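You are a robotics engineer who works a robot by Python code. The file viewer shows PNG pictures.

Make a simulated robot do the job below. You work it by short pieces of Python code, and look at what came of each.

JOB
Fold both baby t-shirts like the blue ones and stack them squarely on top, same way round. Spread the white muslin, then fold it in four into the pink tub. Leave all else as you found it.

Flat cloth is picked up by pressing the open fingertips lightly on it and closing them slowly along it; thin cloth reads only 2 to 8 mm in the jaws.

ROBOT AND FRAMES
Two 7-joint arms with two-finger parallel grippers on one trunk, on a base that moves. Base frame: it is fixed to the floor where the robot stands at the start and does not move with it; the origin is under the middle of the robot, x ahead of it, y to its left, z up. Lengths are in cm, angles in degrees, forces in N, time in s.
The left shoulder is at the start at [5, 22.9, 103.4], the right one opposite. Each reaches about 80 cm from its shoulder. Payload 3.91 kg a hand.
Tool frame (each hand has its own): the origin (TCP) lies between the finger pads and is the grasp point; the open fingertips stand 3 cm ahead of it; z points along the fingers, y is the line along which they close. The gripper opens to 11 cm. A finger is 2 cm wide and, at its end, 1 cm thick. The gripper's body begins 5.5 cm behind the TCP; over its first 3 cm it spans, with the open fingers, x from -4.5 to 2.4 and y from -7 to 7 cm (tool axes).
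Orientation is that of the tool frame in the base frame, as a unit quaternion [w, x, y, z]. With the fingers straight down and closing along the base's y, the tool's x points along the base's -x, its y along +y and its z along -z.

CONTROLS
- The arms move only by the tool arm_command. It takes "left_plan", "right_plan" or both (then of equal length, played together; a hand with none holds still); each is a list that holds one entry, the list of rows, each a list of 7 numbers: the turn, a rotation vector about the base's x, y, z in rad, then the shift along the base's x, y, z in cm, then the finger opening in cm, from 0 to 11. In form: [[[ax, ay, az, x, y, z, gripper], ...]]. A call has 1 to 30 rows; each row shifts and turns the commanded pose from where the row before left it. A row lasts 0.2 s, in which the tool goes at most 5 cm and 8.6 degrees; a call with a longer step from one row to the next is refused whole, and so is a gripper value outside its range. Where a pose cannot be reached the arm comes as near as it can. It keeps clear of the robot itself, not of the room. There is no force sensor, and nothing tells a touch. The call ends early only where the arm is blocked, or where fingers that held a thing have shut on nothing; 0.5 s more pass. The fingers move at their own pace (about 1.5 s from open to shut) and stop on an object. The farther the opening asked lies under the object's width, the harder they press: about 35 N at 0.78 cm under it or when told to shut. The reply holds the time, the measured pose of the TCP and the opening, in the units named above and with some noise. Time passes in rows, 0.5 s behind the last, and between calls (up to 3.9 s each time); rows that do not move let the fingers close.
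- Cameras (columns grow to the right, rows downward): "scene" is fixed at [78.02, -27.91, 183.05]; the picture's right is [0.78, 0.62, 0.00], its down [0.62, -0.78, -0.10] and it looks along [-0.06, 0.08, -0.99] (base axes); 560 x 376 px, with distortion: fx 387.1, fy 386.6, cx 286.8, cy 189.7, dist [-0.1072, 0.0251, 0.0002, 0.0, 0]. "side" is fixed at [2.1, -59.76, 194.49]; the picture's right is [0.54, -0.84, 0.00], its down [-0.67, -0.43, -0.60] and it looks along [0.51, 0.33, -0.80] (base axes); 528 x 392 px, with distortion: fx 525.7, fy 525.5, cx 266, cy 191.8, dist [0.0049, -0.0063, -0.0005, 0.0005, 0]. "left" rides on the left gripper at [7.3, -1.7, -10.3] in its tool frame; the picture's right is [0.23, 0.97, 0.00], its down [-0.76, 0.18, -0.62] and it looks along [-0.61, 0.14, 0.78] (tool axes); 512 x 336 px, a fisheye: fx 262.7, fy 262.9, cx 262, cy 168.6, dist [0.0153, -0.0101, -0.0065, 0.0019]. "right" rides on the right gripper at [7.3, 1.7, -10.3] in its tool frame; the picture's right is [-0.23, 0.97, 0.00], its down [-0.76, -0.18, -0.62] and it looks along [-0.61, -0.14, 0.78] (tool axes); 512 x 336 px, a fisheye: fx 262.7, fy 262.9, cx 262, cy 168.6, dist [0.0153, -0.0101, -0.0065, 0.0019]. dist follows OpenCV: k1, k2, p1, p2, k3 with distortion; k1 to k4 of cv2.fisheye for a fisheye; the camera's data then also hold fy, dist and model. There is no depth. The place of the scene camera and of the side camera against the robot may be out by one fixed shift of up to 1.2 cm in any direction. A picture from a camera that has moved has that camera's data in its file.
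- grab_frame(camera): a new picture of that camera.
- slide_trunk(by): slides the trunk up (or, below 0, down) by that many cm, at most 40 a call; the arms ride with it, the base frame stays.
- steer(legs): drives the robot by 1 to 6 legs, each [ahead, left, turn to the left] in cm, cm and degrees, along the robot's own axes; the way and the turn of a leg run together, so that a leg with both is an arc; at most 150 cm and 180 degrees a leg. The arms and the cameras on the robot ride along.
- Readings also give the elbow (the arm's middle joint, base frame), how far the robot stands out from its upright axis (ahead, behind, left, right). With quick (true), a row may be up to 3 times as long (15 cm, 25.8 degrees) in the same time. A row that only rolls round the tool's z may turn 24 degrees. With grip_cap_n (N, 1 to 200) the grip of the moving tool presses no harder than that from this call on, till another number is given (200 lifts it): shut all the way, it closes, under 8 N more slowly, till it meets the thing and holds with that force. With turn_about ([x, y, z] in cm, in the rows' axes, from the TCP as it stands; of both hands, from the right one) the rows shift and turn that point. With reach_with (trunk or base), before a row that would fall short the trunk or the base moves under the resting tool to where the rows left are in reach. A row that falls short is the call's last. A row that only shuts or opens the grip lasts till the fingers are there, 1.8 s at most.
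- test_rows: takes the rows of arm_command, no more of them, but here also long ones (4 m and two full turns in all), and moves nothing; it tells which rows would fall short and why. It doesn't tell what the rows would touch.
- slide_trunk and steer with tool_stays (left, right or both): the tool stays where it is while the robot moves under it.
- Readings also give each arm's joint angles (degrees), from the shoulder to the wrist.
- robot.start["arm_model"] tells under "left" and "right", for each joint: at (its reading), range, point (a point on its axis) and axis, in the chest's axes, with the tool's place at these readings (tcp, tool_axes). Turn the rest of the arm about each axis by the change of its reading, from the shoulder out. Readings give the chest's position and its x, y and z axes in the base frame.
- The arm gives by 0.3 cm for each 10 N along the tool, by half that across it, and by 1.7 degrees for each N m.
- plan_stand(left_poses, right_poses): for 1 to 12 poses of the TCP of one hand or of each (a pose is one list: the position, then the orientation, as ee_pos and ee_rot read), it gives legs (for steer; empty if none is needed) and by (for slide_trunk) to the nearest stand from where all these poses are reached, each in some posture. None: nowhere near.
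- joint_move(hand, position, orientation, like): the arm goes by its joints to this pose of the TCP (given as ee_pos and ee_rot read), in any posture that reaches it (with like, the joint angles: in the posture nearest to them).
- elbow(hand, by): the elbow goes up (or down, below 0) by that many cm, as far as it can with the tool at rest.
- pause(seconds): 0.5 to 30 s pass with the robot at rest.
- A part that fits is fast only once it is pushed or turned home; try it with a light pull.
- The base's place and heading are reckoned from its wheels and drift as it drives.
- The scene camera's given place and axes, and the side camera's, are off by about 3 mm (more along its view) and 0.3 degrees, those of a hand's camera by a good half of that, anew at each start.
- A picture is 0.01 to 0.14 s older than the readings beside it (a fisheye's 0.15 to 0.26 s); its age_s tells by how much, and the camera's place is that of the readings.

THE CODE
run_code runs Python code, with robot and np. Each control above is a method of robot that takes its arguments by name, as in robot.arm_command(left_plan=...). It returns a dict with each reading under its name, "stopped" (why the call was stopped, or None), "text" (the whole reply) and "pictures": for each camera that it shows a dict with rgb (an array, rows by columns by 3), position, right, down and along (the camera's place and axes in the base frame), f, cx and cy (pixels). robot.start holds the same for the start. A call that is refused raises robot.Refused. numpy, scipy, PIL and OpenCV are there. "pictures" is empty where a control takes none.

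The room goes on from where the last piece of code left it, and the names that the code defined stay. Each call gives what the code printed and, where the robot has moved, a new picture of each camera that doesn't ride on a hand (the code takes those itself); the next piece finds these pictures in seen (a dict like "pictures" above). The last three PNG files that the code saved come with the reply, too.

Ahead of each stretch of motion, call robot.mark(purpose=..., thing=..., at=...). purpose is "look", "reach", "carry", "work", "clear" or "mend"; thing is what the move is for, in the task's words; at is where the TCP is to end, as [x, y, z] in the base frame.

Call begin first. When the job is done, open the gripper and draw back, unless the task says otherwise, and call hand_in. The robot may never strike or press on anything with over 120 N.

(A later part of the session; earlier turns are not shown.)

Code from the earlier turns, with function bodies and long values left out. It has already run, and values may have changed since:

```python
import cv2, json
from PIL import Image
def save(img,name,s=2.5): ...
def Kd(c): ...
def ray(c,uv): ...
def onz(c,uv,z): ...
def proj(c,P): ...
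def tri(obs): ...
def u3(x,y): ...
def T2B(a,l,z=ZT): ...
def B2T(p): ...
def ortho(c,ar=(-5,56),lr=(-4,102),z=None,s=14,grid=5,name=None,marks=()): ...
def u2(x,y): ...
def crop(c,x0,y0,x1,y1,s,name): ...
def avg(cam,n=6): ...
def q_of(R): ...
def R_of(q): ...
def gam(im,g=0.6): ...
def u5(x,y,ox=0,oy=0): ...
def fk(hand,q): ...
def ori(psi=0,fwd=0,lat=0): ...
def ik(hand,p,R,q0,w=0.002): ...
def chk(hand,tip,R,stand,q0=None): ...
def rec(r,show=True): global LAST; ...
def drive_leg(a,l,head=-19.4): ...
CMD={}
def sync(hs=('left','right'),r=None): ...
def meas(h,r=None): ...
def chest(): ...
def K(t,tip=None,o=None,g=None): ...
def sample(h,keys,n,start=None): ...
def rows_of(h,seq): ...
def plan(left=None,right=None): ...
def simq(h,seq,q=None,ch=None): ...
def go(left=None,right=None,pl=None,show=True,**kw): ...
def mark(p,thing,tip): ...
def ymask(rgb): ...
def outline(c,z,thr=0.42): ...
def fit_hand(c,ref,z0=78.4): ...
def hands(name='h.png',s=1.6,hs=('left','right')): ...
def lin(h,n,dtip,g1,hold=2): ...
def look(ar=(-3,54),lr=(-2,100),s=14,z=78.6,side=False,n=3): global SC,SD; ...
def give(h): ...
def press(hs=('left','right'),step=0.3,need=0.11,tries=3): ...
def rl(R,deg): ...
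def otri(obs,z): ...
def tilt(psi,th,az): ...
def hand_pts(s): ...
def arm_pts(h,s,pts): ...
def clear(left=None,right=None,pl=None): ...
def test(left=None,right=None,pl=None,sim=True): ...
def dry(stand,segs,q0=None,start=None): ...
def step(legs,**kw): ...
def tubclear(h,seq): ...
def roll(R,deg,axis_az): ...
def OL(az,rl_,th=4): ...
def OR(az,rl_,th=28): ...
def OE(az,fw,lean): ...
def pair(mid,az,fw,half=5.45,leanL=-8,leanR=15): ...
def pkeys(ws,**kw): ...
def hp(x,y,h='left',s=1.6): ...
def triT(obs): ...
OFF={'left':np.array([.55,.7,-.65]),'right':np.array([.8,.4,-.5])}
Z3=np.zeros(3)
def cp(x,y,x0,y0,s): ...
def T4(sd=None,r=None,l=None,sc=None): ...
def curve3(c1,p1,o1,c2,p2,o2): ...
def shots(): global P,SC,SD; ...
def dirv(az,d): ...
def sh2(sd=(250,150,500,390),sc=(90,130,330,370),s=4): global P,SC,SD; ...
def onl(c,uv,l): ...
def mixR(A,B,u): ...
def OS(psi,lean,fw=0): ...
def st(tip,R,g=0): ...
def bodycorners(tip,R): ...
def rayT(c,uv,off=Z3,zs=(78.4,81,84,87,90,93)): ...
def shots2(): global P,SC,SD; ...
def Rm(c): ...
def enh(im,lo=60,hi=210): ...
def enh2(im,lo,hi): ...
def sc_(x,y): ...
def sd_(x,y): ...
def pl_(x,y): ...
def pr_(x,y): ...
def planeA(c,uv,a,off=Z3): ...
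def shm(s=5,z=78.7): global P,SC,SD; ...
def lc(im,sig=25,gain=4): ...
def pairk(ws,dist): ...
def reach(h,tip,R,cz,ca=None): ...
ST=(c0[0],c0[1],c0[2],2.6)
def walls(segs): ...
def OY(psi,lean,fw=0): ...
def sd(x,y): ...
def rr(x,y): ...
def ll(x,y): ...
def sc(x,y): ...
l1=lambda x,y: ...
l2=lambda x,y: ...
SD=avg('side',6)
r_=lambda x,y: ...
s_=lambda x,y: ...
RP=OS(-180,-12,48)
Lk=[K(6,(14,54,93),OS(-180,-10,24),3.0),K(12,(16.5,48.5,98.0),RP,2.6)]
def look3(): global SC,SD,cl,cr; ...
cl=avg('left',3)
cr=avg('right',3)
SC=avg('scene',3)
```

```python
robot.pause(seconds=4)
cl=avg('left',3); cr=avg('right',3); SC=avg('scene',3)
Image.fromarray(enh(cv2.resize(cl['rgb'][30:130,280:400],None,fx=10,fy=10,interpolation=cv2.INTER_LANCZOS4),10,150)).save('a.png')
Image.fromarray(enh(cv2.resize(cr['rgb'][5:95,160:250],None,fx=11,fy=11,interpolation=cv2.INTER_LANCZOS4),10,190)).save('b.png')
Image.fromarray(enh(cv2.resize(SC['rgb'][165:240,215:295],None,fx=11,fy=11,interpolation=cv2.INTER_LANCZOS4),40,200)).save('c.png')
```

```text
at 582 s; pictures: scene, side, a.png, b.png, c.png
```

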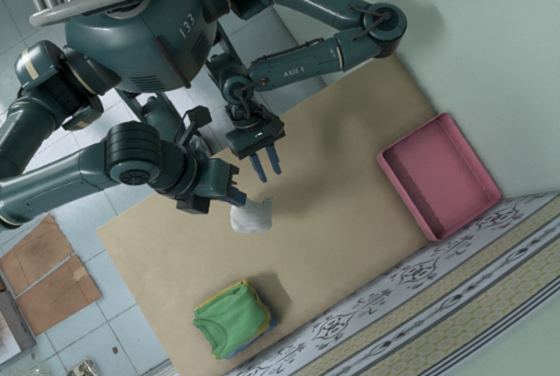

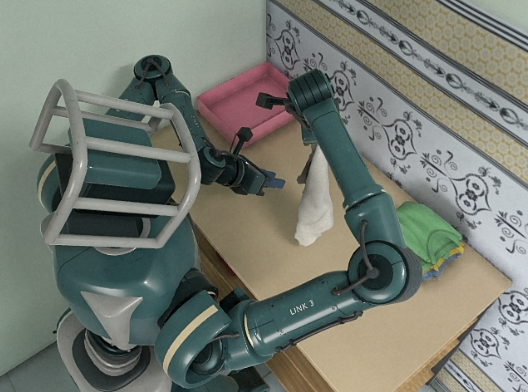

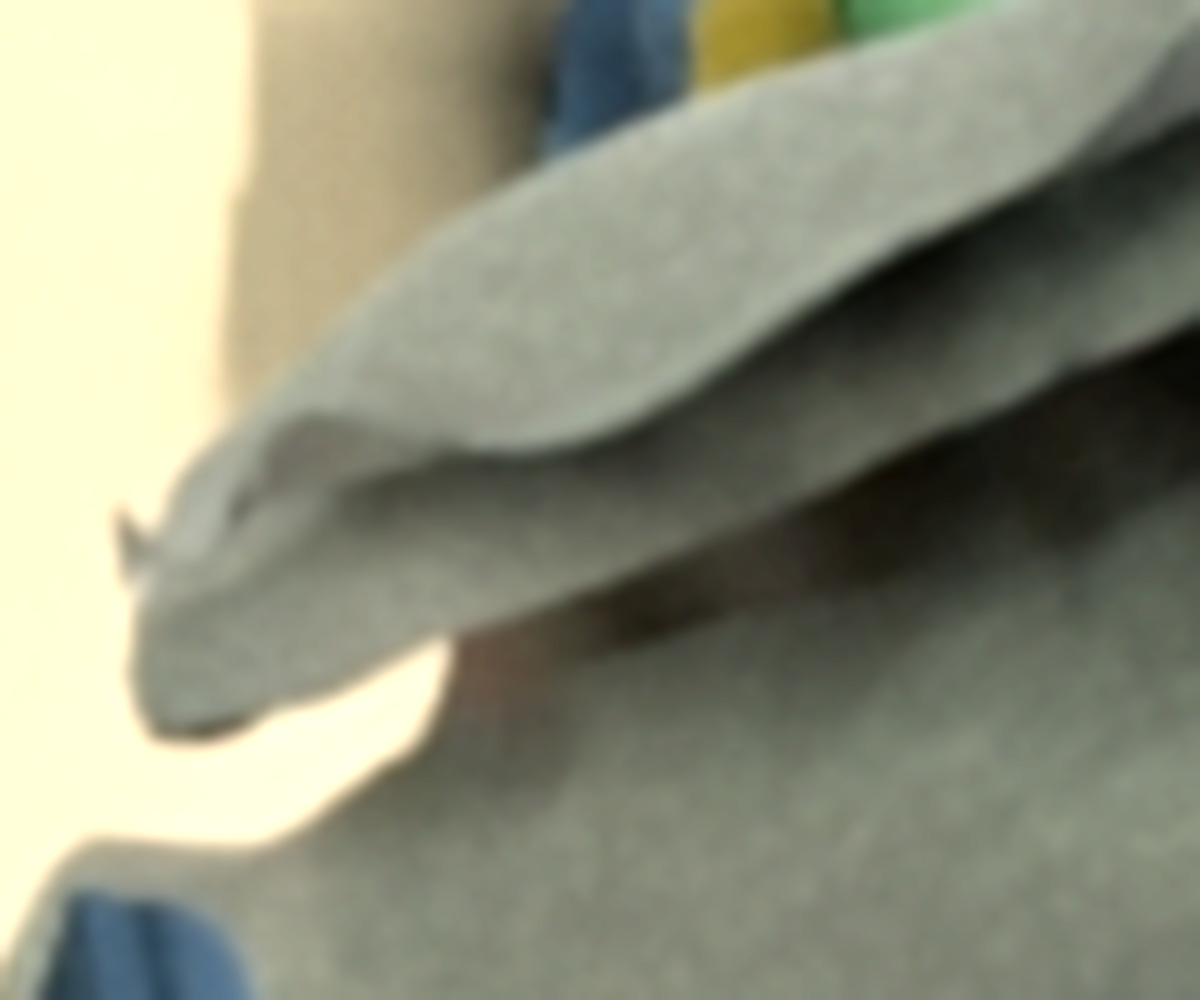

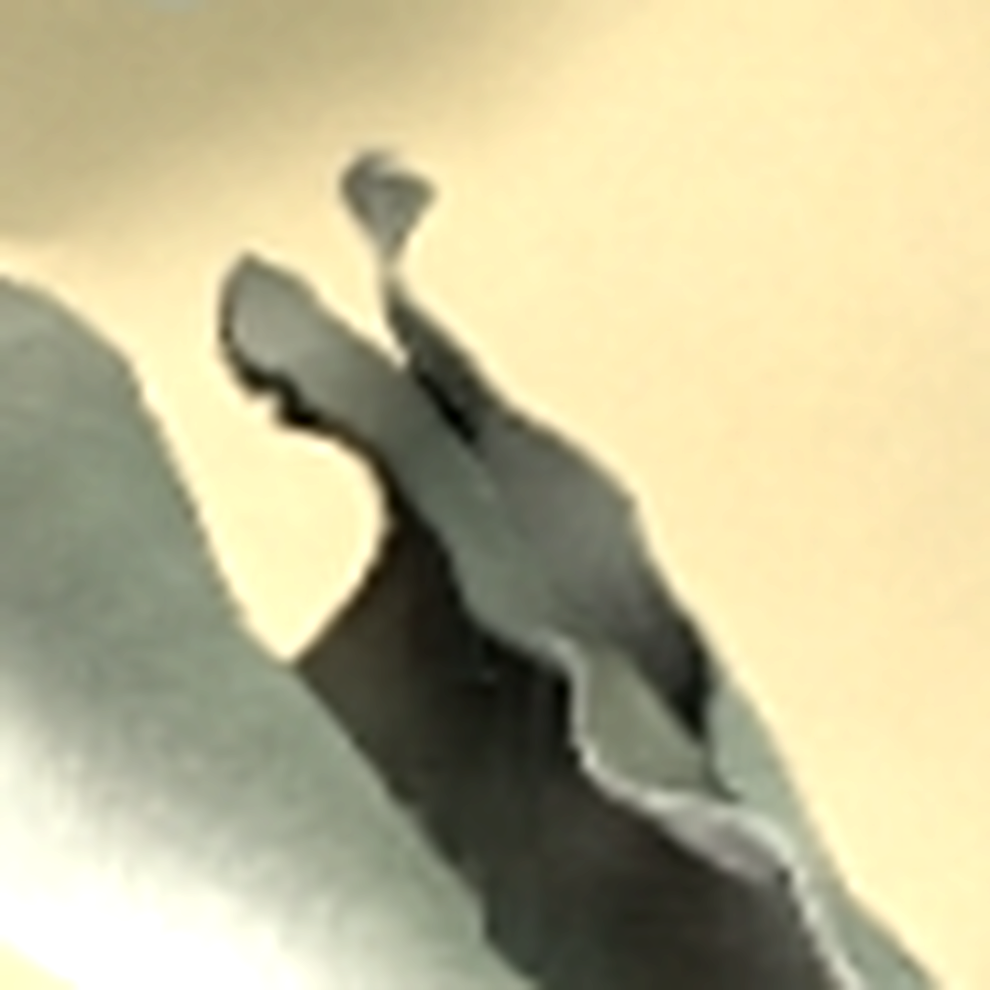

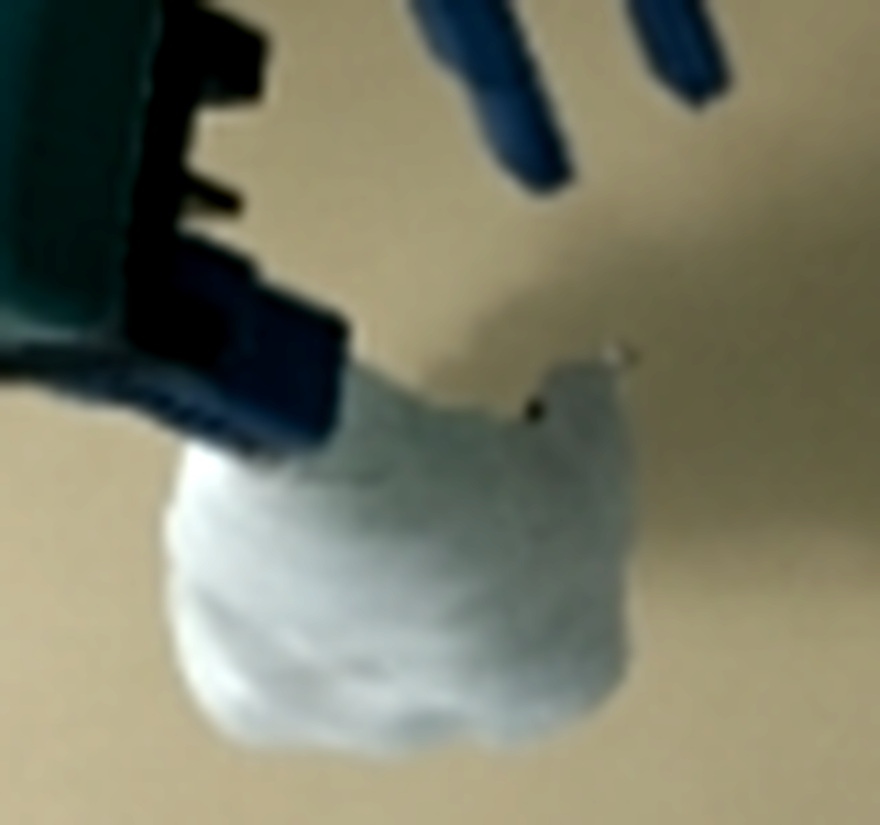

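```python
dL=OFF['left']
l_=lambda x,y:(cl,(280+x/10-.5,30+y/10-.5),Z3)
r_=lambda x,y:(cr,(160+x/11-.5,5+y/11-.5),OFF['right']-dL)
s_=lambda x,y:(SC,(215+x/11-.5,165+y/11-.5),-dL)
G0=meas('right')[0]-OFF['right']+dL
# fingertip check in the scene picture
pl_,Rl_=meas('left')
for sgn in (1,-1):
    p=pl_+sgn*1.8*Rl_[:,1]-dL; print('tip px',(proj(SC,T2B(*p)[None])[0]-[215,165]+.5)*11)
for nm,o in [('flag tip LR',[l_(118,510),r_(435,188)]),('flag tip LS',[l_(118,510),s_(635,357)]),('flag tip RS',[r_(435,188),s_(635,357)]),('flag near',[l_(130,582),r_(350,175)]),
             ('lobe2 LR',[l_(160,738),r_(245,257)]),('lobe2 LS',[l_(200,738),s_(535,408)]),('outer bulge',[l_(320,415),r_(480,400)]),('outer bulge2',[l_(600,435),r_(490,490)])]:
    p,e=triT(o); print(nm,p,e,'dist',np.linalg.norm(p-G0).round(1))
print(G0,B2T(cl['position']).round(1))
```

```text
tip px [534.75998363 175.88648653]
tip px [685.65336219  88.28385982]
flag tip LR [21.3 46.1 96. ] [0.25, 0.25] dist 23.8
flag tip LS [20.4 46.5 96.9] [0.01, 0.01] dist 23.0
flag tip RS [20.6 46.2 98.4] [0.23, 0.23] dist 21.5
flag near [20.6 45.8 95.8] [0.0, 0.0] dist 23.9
lobe2 LR [20.6 44.4 93.6] [0.09, 0.09] dist 25.9
lobe2 LS [20.1 44.3 94.5] [0.15, 0.15] dist 25.0
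outer bulge [23.4 44.2 95.3] [0.44, 0.44] dist 24.4
outer bulge2 [22.9 43.2 97.8] [0.75, 0.75] dist 21.8
[ 19.76335397  41.31441857 119.30125418] [ 11.3  53.  111.6]
at 582 s; pictures: none, as the robot has not moved
```

```python
RP=OS(-210,0,50); F=np.array([20.9,46.0,96.0]); nrm=dirv(60,1); nrm=np.array([.5,.866,0]); d=RP[:,2]
print(d.round(2),RP[:,1].round(2))
pre=F+0.65*nrm-1.8*d
Lk=[K(7,pre,RP,2.4)]
test(Lk,None)
mark('mend','white muslin',pre)
go(Lk,None)
def zz():
    global cl,cr,SC
    cl=avg('left',3); cr=avg('right',3); SC=avg('scene',3)
    a=enh(cv2.resize(cl['rgb'][30:180,200:350],None,fx=6,fy=6,interpolation=cv2.INTER_LANCZOS4),10,170)
    b=enh(cv2.resize(cr['rgb'][0:90,160:250],None,fx=10,fy=10,interpolation=cv2.INTER_LANCZOS4),10,200)
    Image.fromarray(np.hstack([a,b])).save('a.png')
    Image.fromarray(enh(cv2.resize(SC['rgb'][165:240,225:305],None,fx=11,fy=11,interpolation=cv2.INTER_LANCZOS4),30,200)).save('c.png')
zz()
```

```text
[ 0.66 -0.38 -0.64] [-0.5  -0.87  0.  ]
left rows 7 max step 0.69 max turn 4.6
  ik err 0.0 end q [  96.   40.  -96.  131.   45.  -63. -109.] elbow l range 82 85 end elbow [  2.  85. 114.]
every row is in reach
clear: arms 10.4 (row 6), left wall 6.6, back wall 29.4, lowest body z 99.5
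t 583.5 stop None base [26.72, -12.1, -16.8] out [47.0, 30.0, 47.0, 43.0] chest z 111.4
  left tip [19.98 47.27 97.09] gap 2.57 q [95.3, 40.3, -95.7, 130.9, 45.2, -63.0, -109.0] elbow [  2.  85. 114.]
  right tip [ 20.01  41.02 119.45] gap 0.15 q [132.2, 30.7, -91.8, 97.9, -69.4, 78.8, -70.2] elbow [  2.   7. 130.]
   left meas-cmd [-0.05  0.01 -0.07] ang 0.4
at 584 s; pictures: scene, side, a.png, c.png
```

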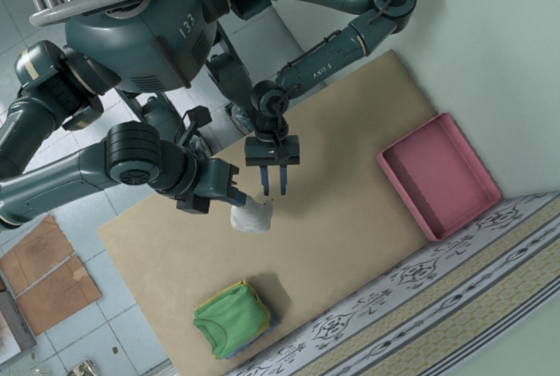

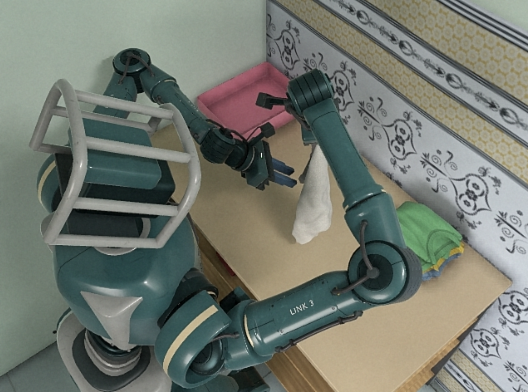

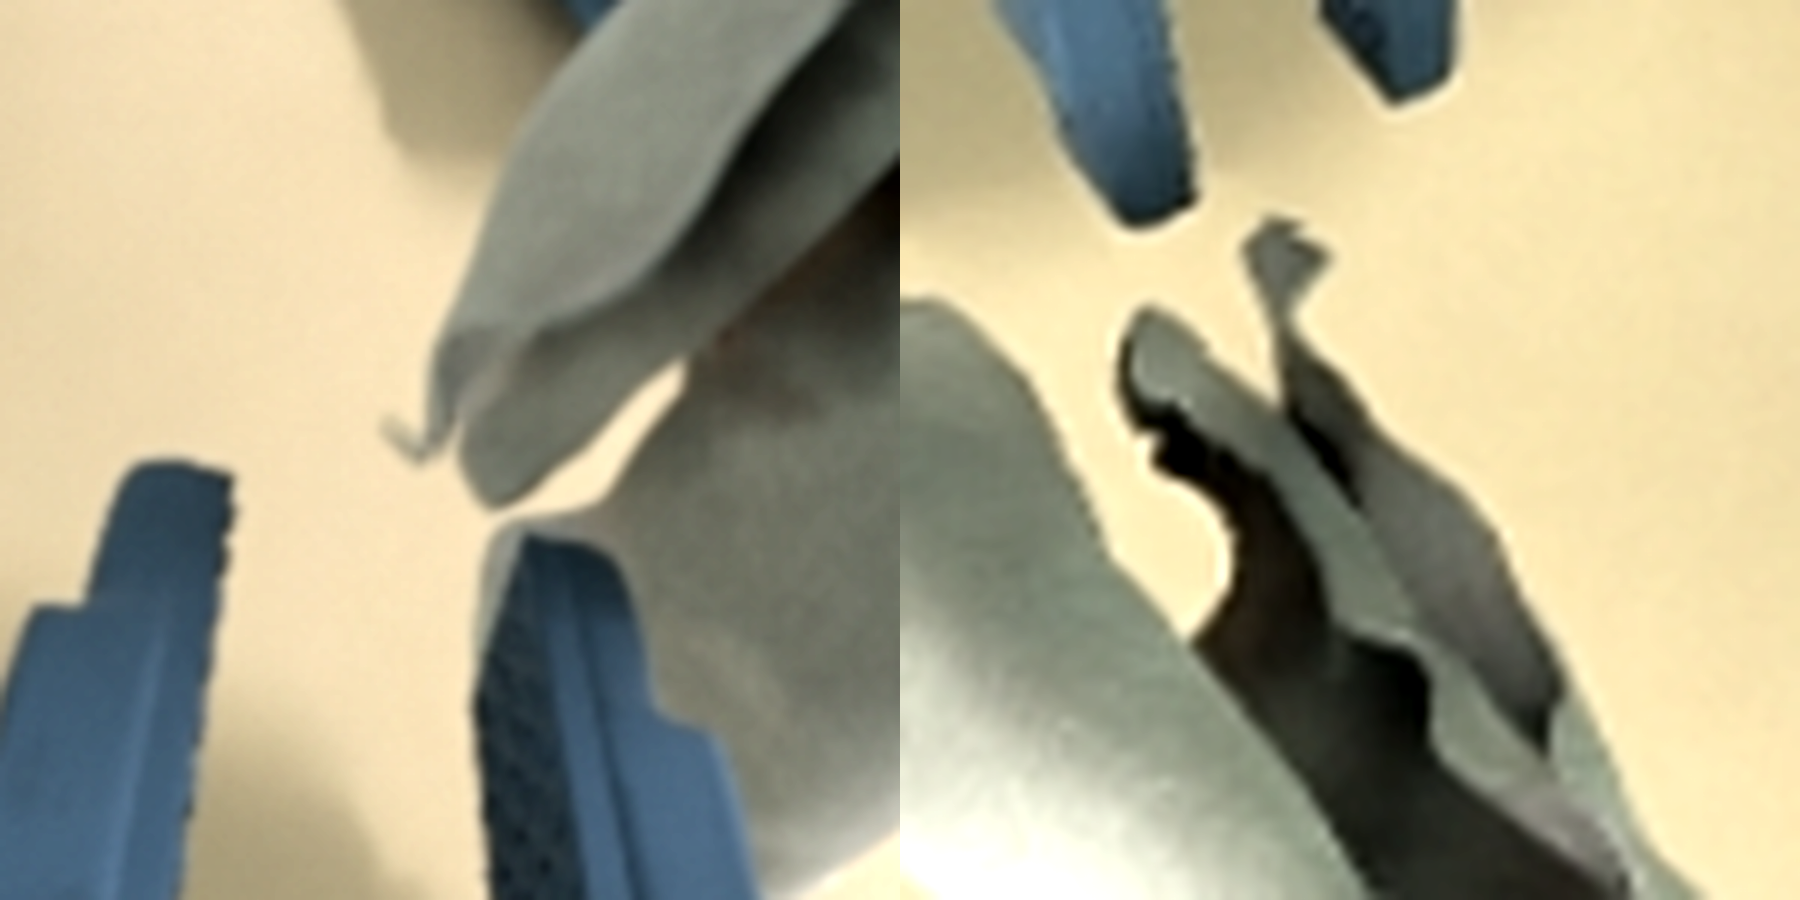

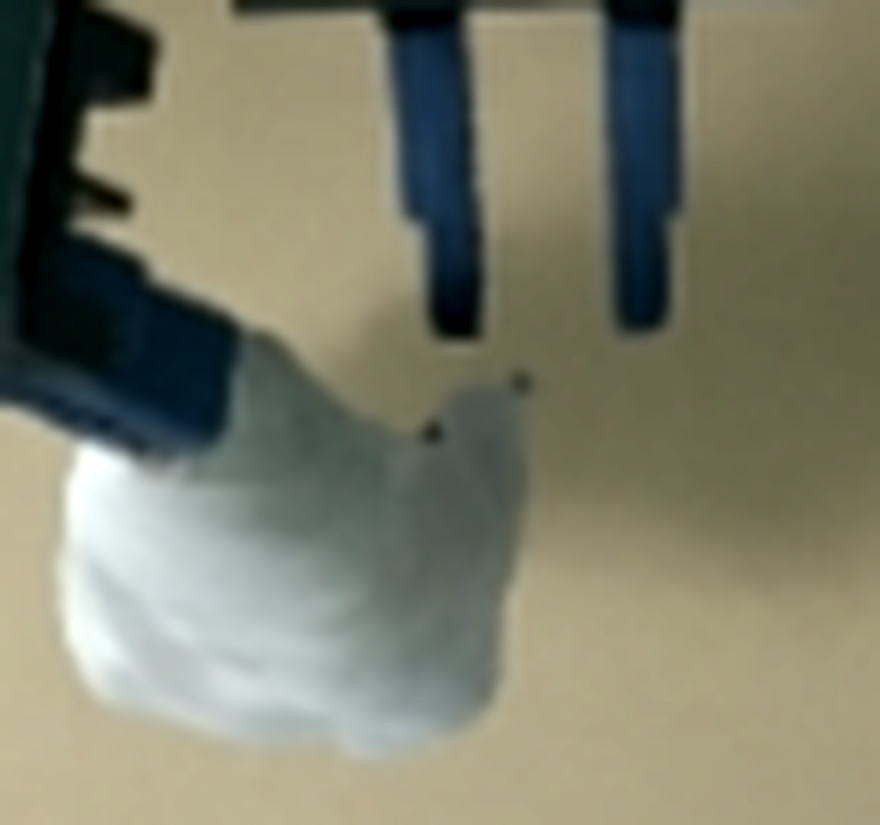

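```python
pl_,Rl_=meas('left')
l_=lambda x,y:(cl,(200+x/6-.5,30+y/6-.5),Z3)
offR=OFF['right']-dL; offS=-dL
def ppx(c,p,off,x0,y0,s,dx=0): return ((proj(c,T2B(*(p+off))[None])[0]-[x0,y0]+.5)*s+[dx,0]).round()
for sgn in (1,-1):
    for xx in (1,0,-1):
        p=pl_+sgn*1.285*Rl_[:,1]+xx*Rl_[:,0]; print(sgn,xx,'L',ppx(cl,p,Z3,200,30,6),'R',ppx(cr,p,offR,160,0,10,900),'S',ppx(SC,p,offS,225,165,11))
r_=lambda x,y:(cr,(160+(x-900)/10-.5,y/10-.5),offR)
s_=lambda x,y:(SC,(225+x/11-.5,165+y/11-.5),offS)
tl=lambda p:(Rl_.T@(p-pl_)).round(1)
for nm,o in [('flag tip LR',[l_(385,425),r_(1330,258)]),('flag near LR',[l_(420,462),r_(1250,240)]),('flag LS',[l_(400,440),s_(521,382)]),('lobe2 LR',[l_(495,505),r_(1145,308)]),('lobe2 LS',[l_(495,505),s_(431,431)]),('stem',[l_(435,380),r_(1283,320)])]:
    p,e=triT(o); print(nm,p,e,'dist',np.linalg.norm(p-G0).round(1),'tool',tl(p))
```

```text
1 1 L [522. 509.] R [1225.  196.] S [481. 347.]
1 0 L [494. 598.] R [1187.  147.] S [482. 318.]
1 -1 L [467. 681.] R [1151.   99.] S [483. 290.]
-1 1 L [254. 452.] R [1407.  106.] S [610. 342.]
-1 0 L [235. 545.] R [1367.   59.] S [609. 314.]
-1 -1 L [217. 632.] R [1329.   13.] S [609. 286.]
flag tip LR [22.  46.1 95.9] [0.2, 0.2] dist 24.0 tool [0.6 0.  2.5]
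flag near LR [21.4 45.7 95.5] [0.07, 0.07] dist 24.3 tool [0.1 0.7 2.6]
flag LS [21.  46.3 97.2] [0.21, 0.21] dist 22.7 tool [1.  0.3 1. ]
lobe2 LR [21.3 44.3 93.4] [0.04, 0.04] dist 26.1 tool [-1.1  1.9  4.4]
lobe2 LS [20.8 44.4 94.3] [0.43, 0.43] dist 25.2 tool [-0.7  2.1  3.4]
stem [22.5 45.1 95.2] [0.0, 0.0] dist 24.5 tool [0.7 0.6 3.7]
at 584 s; pictures: none, as the robot has not moved
```

```python
c=CMD['left']['tip']; X,Y,Zt=RP.T
t1=c+0.5*X-0.4*Y+1.4*Zt; t2=c+0.5*X-0.4*Y+4.3*Zt
mark('mend','white muslin',t2)
go([K(2,t1,RP,2.4),K(7,t2,RP,2.4)],None)
zz()
```

```text
t 585.6 stop None base [26.72, -12.1, -16.8] out [51.0, 30.0, 46.0, 43.0] chest z 111.4
  left tip [23.31 45.8  94.67] gap 2.57 q [92.0, 36.0, -97.2, 122.7, 42.1, -59.4, -110.3] elbow [  4.  84. 112.]
  right tip [ 20.01  41.03 119.46] gap 0.15 q [132.2, 30.6, -91.8, 97.9, -69.4, 78.8, -70.2] elbow [  2.   7. 130.]
   left meas-cmd [-0.05  0.01 -0.11] ang 0.5
at 586 s; pictures: scene, side, a.png, c.png
```

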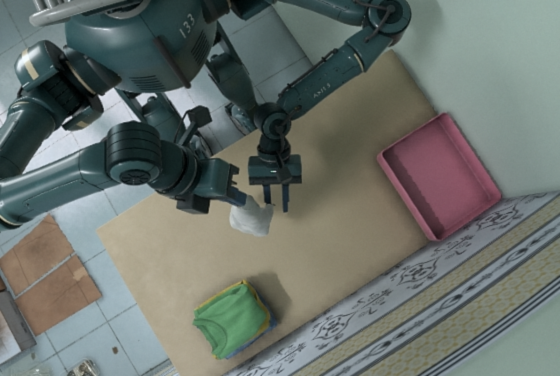

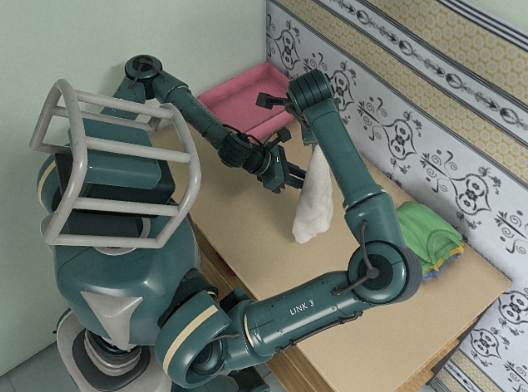

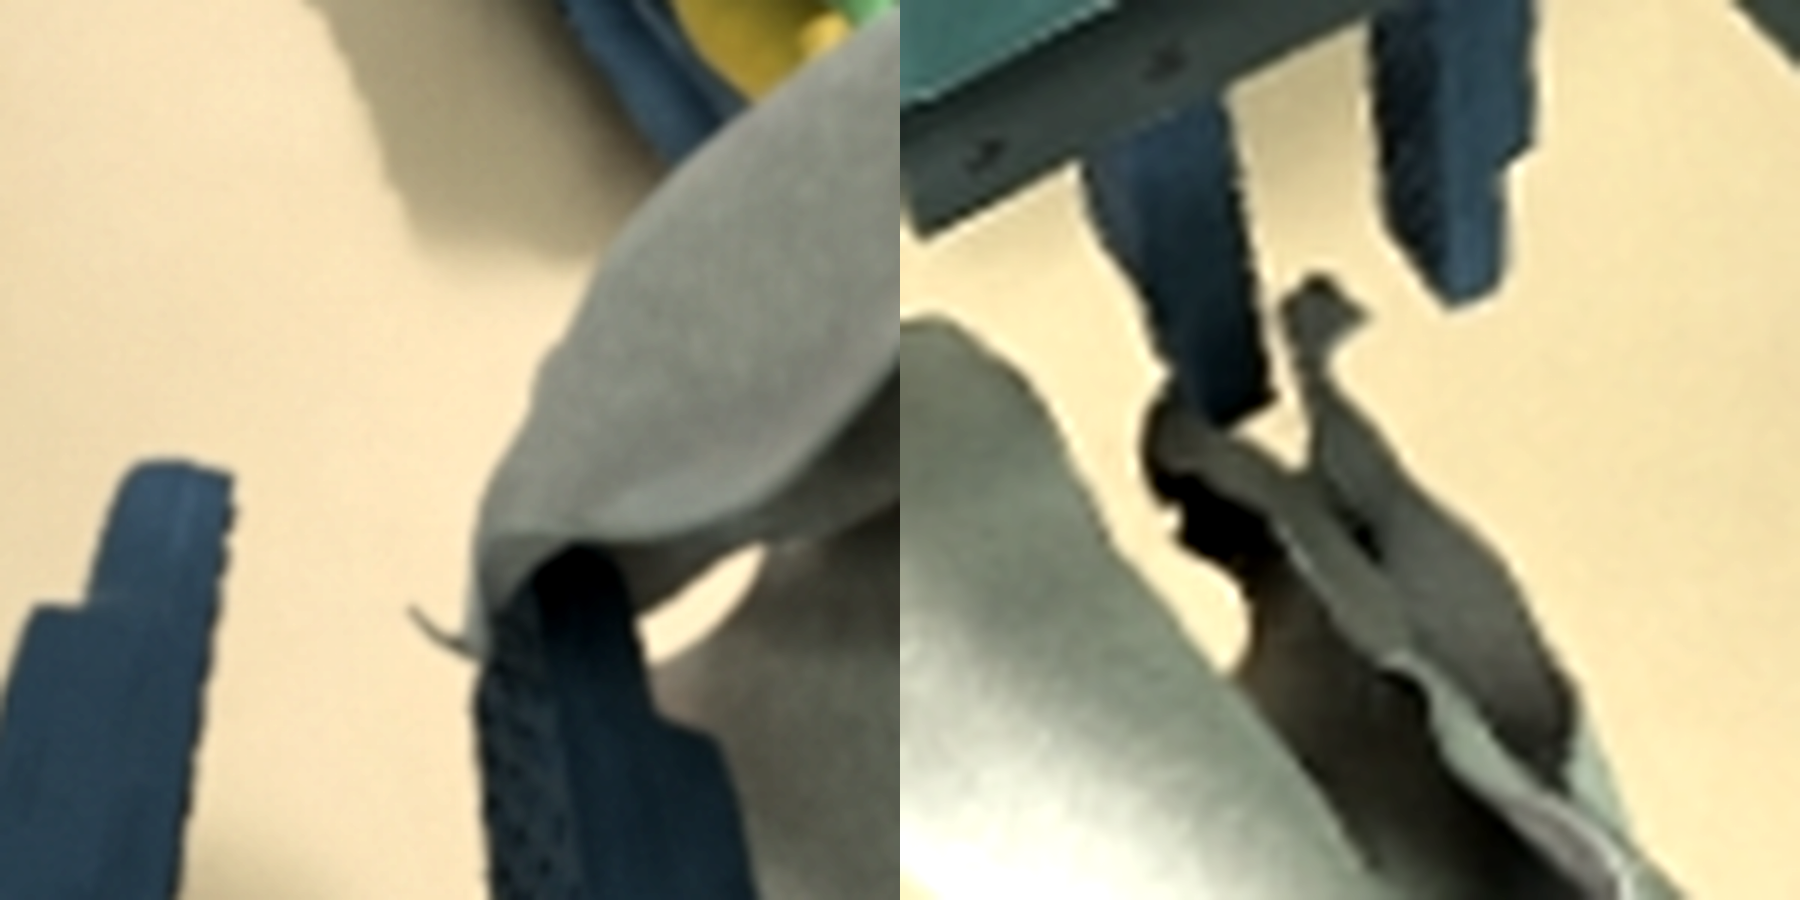

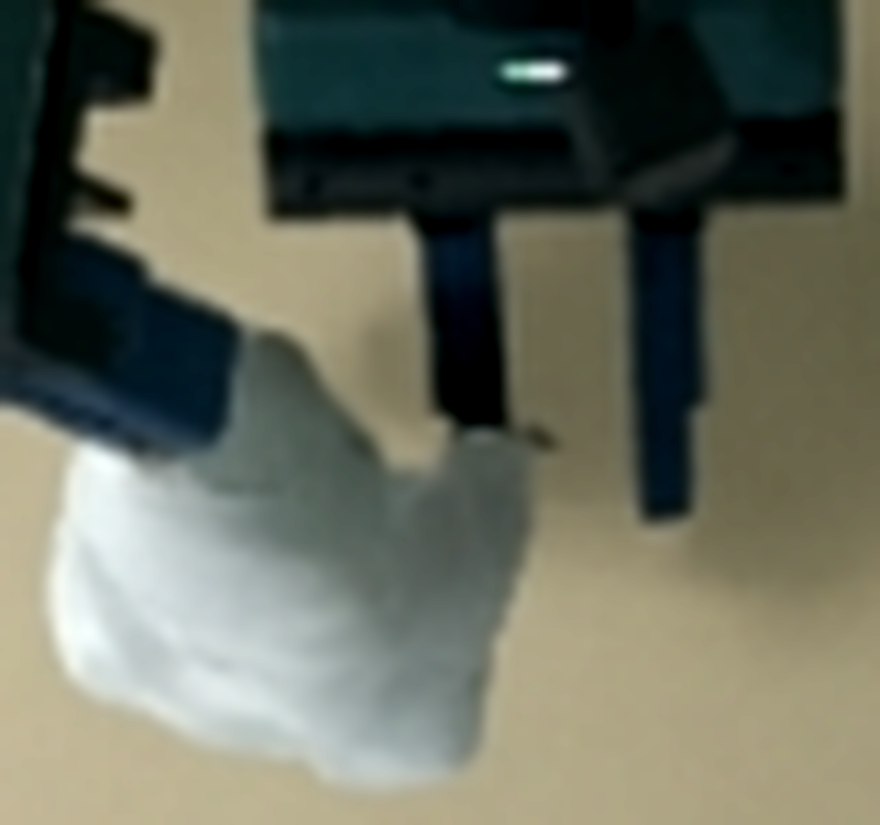

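```python
go(pl={'left':lin('left',5,0.9*Y+0.3*X+0.2*Zt,0.0,3)})
zz()
```

```text
t 587.3 stop None base [26.72, -12.1, -16.8] out [50.0, 30.0, 45.0, 43.0] chest z 111.4
  left tip [23.1  44.84 94.76] gap 0.15 q [92.0, 34.2, -96.9, 122.3, 41.9, -60.5, -109.3] elbow [  4.  83. 112.]
  right tip [ 20.01  41.03 119.45] gap 0.15 q [132.2, 30.6, -91.8, 97.9, -69.4, 78.8, -70.2] elbow [  2.   7. 130.]
   left meas-cmd [-0.11  0.   -0.12] ang 0.4
at 587 s; pictures: scene, side, a.png, c.png
```

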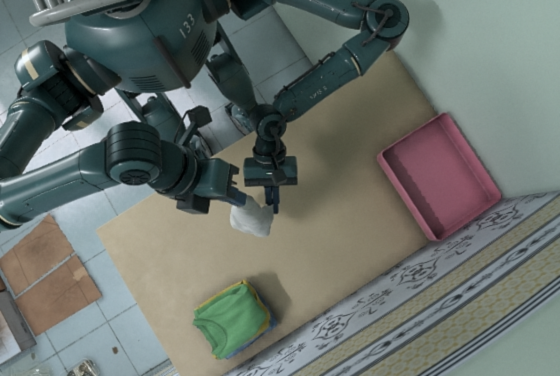

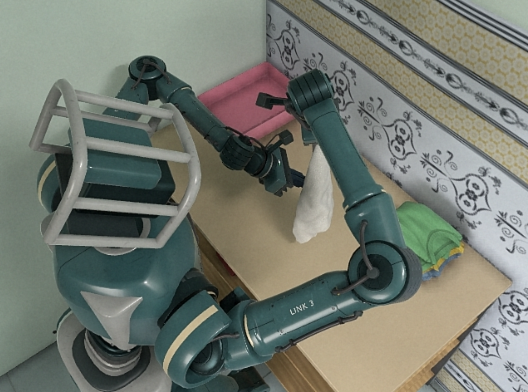

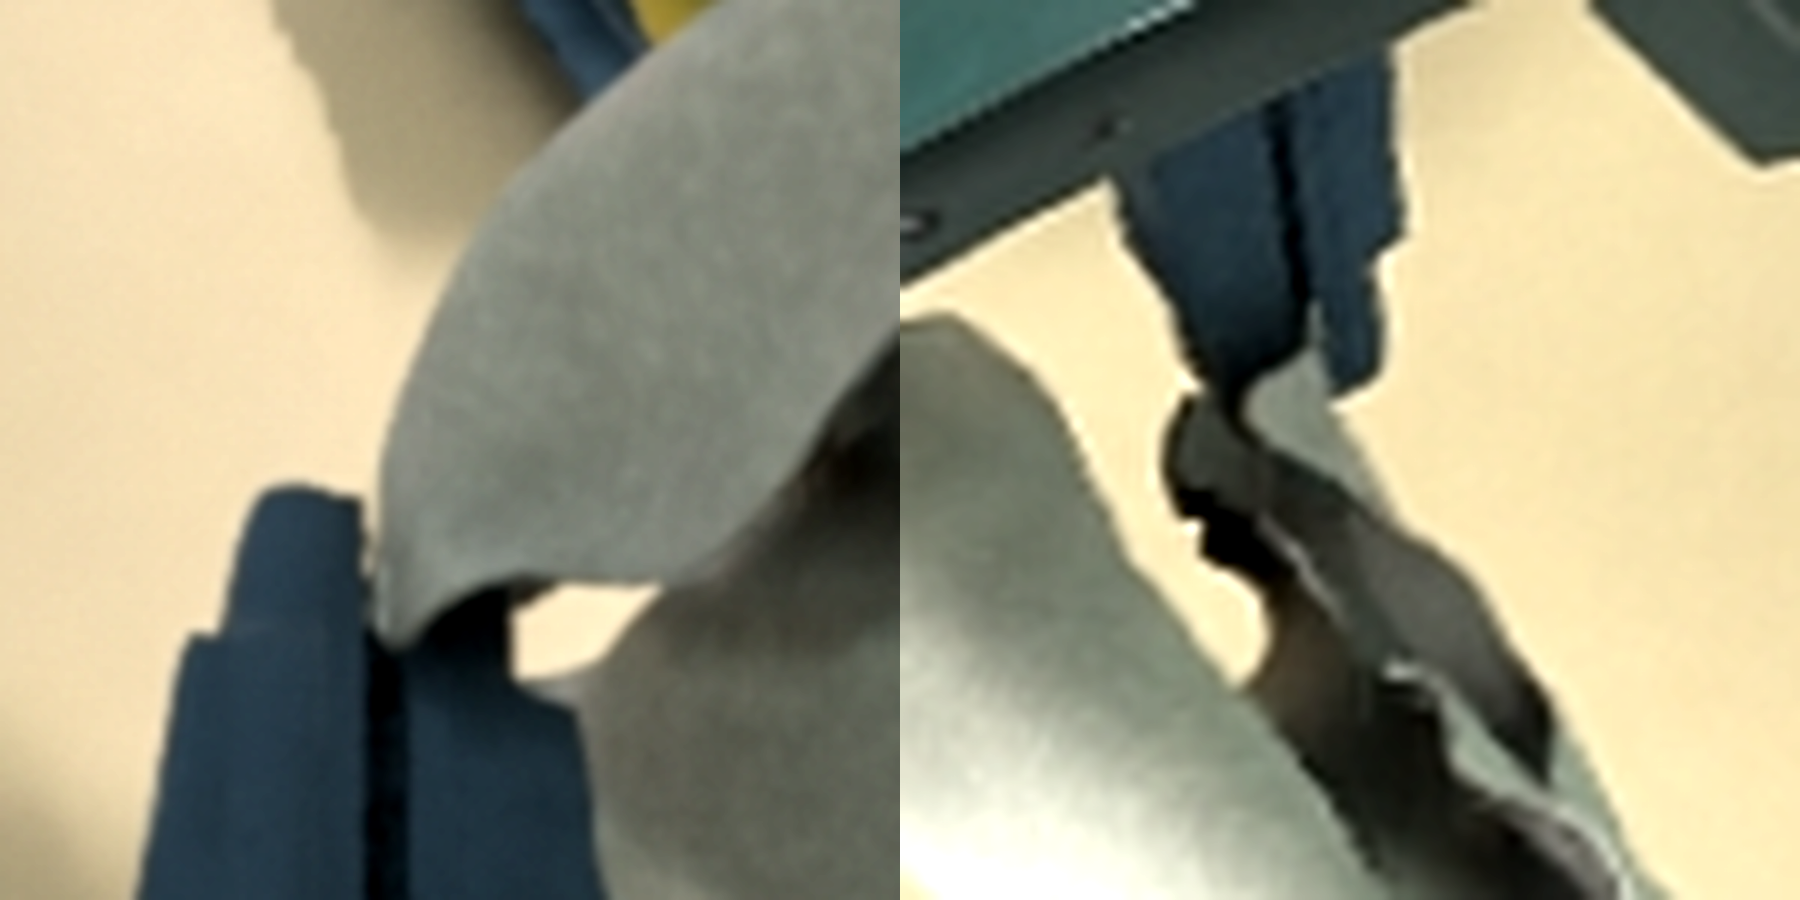

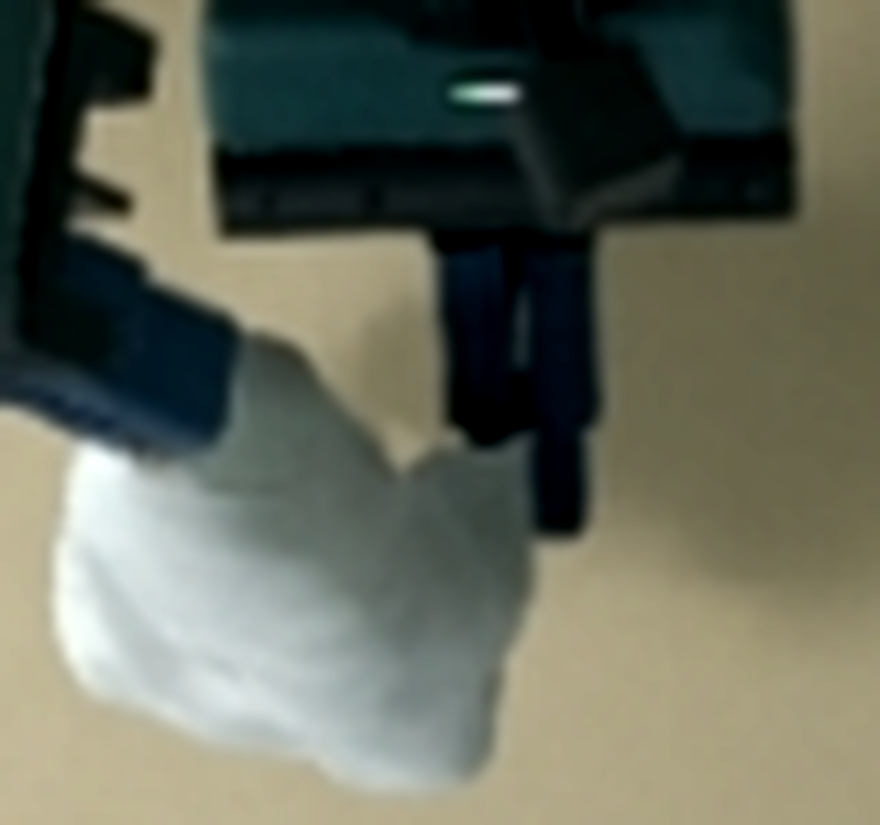

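```python
LA=[K(6,(20,52,101),OY(-218,-6,32),0),K(12,(15,55,108),OY(-228,-6,14),0),K(19,(9,55.5,109),OY(-240,-4,0),0)]
RA=[K(6,(18.5,36,119.5),OY(-55,20,20),0),K(12,(15,33,118),OY(-72,22,10),0),K(19,(9,30.3,109.3),OY(-90,22,-4),0)]
LB=[K(4,(8,55.5,105),OY(-240,-4,-2),0),K(14,(21,55.5,92),OY(-240,-4,0),0)]
RB=[K(4,(8,30.3,105.3),OY(-90,22,-4),0),K(14,(21,30.3,92.3),OY(-90,22,0),0)]
LC=[K(6,(15,55.5,87),OY(-240,-4,12),0),K(12,(9.5,55.5,79.8),OY(-240,-4,25),0)]
RC_=[K(6,(15,30.3,87.3),OY(-90,22,12),0),K(12,(9.5,30.3,80.1),OY(-90,22,25),0)]
dry(ST,[(LA,RA),(LB,RB),(LC,RC_)]);
test(LA,RA)
pl=plan(LA,RA); print([round(float(np.linalg.norm(a['tip']-OFF['left']-b['tip']+OFF['right'])),1) for a,b in zip(pl['left'],pl['right'])])
```

```text
seg: arms 9.8(row 0) lwall 7.0 bwall 28.1 | left err 0.00 q [116, 39, -82, 112, 120, -100, -164] | right err 0.00 q [130, 56, -100, 117, -47, 82, -24]
seg: arms 13.8(row 0) lwall 6.6 bwall 23.0 | left err 2.11 q [90, 33, -86, 100, 90, -91, -171] | right err 0.00 q [108, 49, -111, 104, -66, 62, -40]
seg: arms 13.9(row 11) lwall 5.6 bwall 24.6 | left err 1.38 q [79, 43, -108, 136, 40, -78, -141] | right err 0.00 q [88, 62, -122, 141, -148, 49, 8]
left rows 19 max step 1.79 max turn 4.3
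  ik err 0.0 end q [ 116.   39.  -82.  112.  120. -100. -164.] elbow l range 83 85 end elbow [  0.  85. 123.]
right rows 19 max step 1.99 max turn 3.8
  ik err 0.0 end q [ 130.   56. -101.  117.  -47.   82.  -24.] elbow l range -4 6 end elbow [ -4.  -4. 123.]
every row is in reach
clear: arms 9.8 (row 0), left wall 7.0, back wall 28.1, lowest body z 98.7
[24.5, 24.2, 24.1, 24.1, 24.2, 24.2, 24.1, 23.9, 23.7, 23.6, 23.7, 23.8, 24.0, 24.1, 24.2, 24.3, 24.4, 24.6, 24.9]
at 587 s; pictures: scene, side
```

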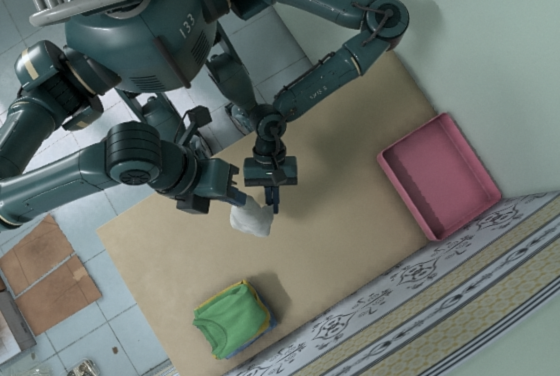

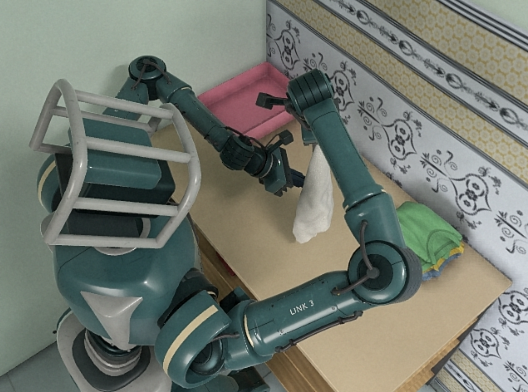

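```python
LA=[K(6,(20,52,101),OY(-216,-6,32),0),K(12,(15,55,108),OY(-224,-6,14),0),K(19,(9.5,55.5,109),OY(-233,-4,2),0)]
RA=[K(6,(18.5,36,119.5),OY(-55,20,20),0),K(12,(15,33,118),OY(-72,22,10),0),K(19,(9.5,30.3,109.3),OY(-90,22,-4),0)]
mark('mend','white muslin',(9.5,55.5,109))
go(LA,RA)
SD=avg('side',4); SC=avg('scene',4); P=hands('h.png')
crop(SD,190,110,380,290,5,'a.png');
```

```text
t 591.6 stop None base [26.72, -12.1, -16.8] out [43.0, 30.0, 47.0, 54.0] chest z 111.51
  left tip [  9.41  55.25 108.86] gap 0.15 q [118.1, 38.7, -84.4, 112.8, 118.7, -97.5, -157.8] elbow [ -0.  85. 124.]
  right tip [  9.43  30.56 109.28] gap 0.15 q [128.8, 55.3, -100.0, 116.2, -47.0, 81.4, -24.6] elbow [ -3.  -4. 123.]
   left meas-cmd [-0.09 -0.25 -0.14] ang 0.2
   right meas-cmd [-0.07  0.26 -0.02] ang 0.7
at 592 s; pictures: scene, side, h.png, a.png
```

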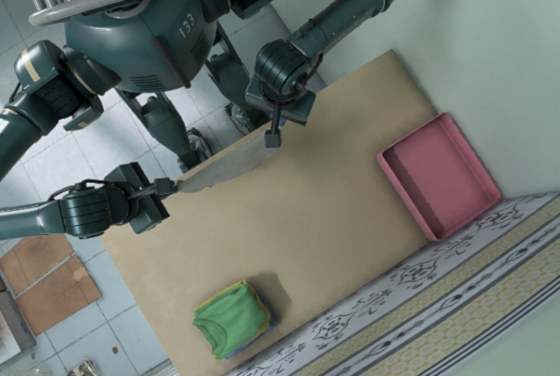

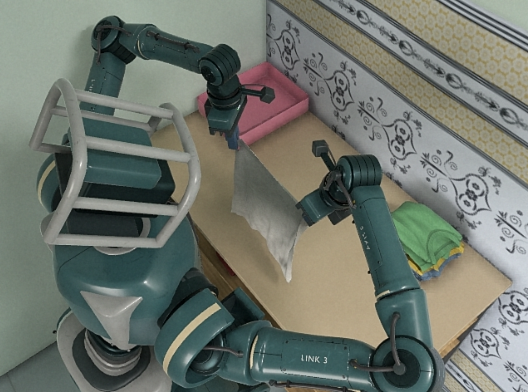

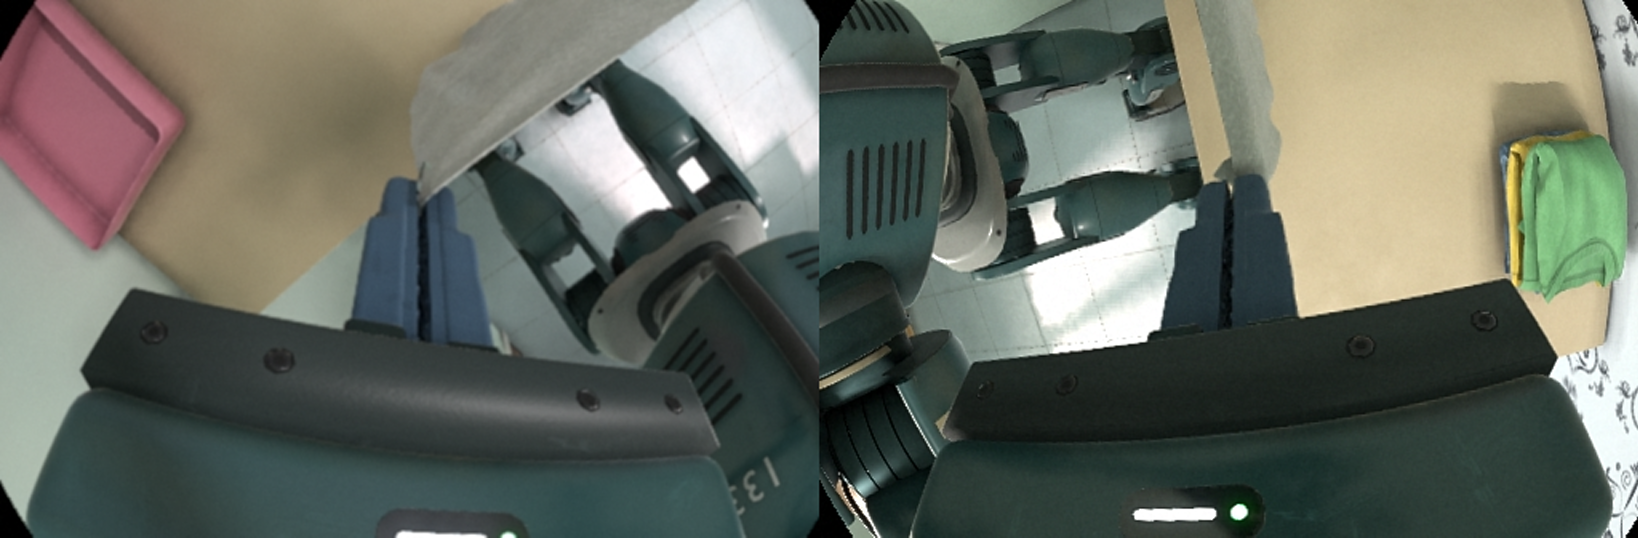

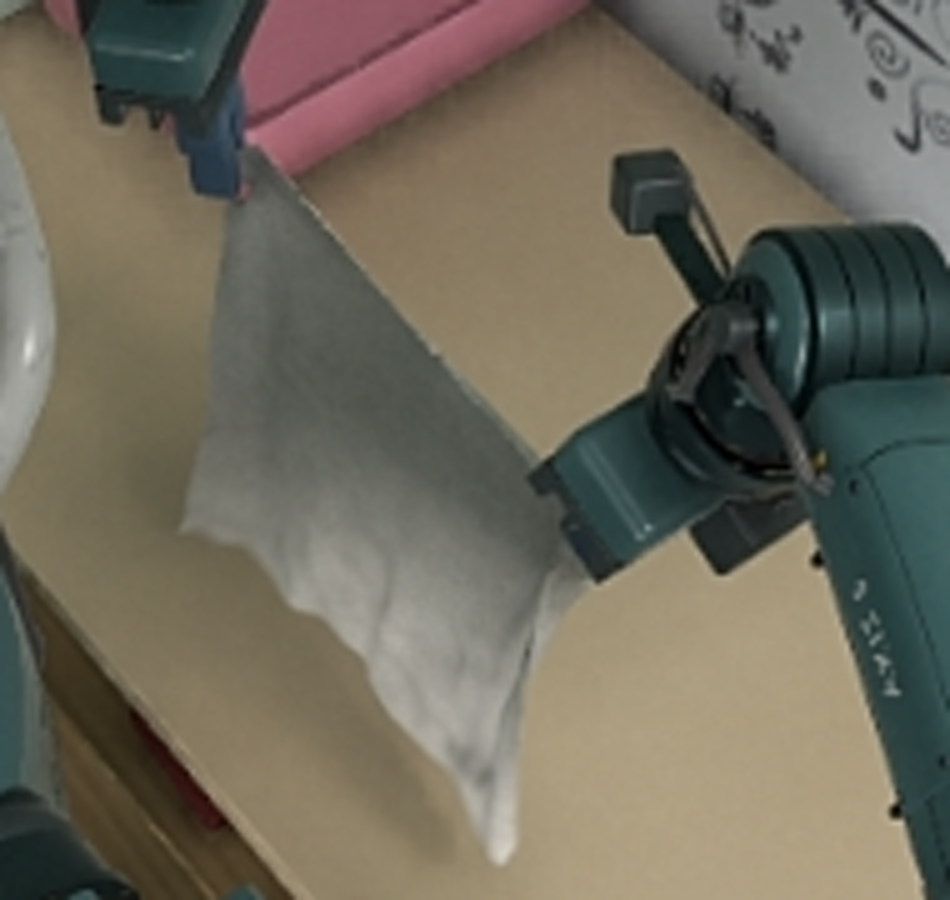

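```python
SD=avg('side',8); SC=avg('scene',8); cr=avg('right',5); cl=avg('left',5)
Image.fromarray(enh(cv2.resize(SD['rgb'][130:290,220:320],None,fx=6,fy=6,interpolation=cv2.INTER_LANCZOS4),50,190)).save('a.png')
Image.fromarray(enh(ortho(SC,(-8,22),(22,64),z=82,s=28,grid=5),30,190)).save('b.png')
a=enh(cv2.resize(cl['rgb'][0:150,230:440],None,fx=5,fy=5,interpolation=cv2.INTER_LANCZOS4),40,200)
b=enh(cv2.resize(cr['rgb'][0:125,210:310],None,fx=6,fy=6,interpolation=cv2.INTER_LANCZOS4),40,220)
Image.fromarray(np.hstack([a,b])).save('c.png')
```

```text
at 595 s; pictures: a.png, b.png, c.png
```

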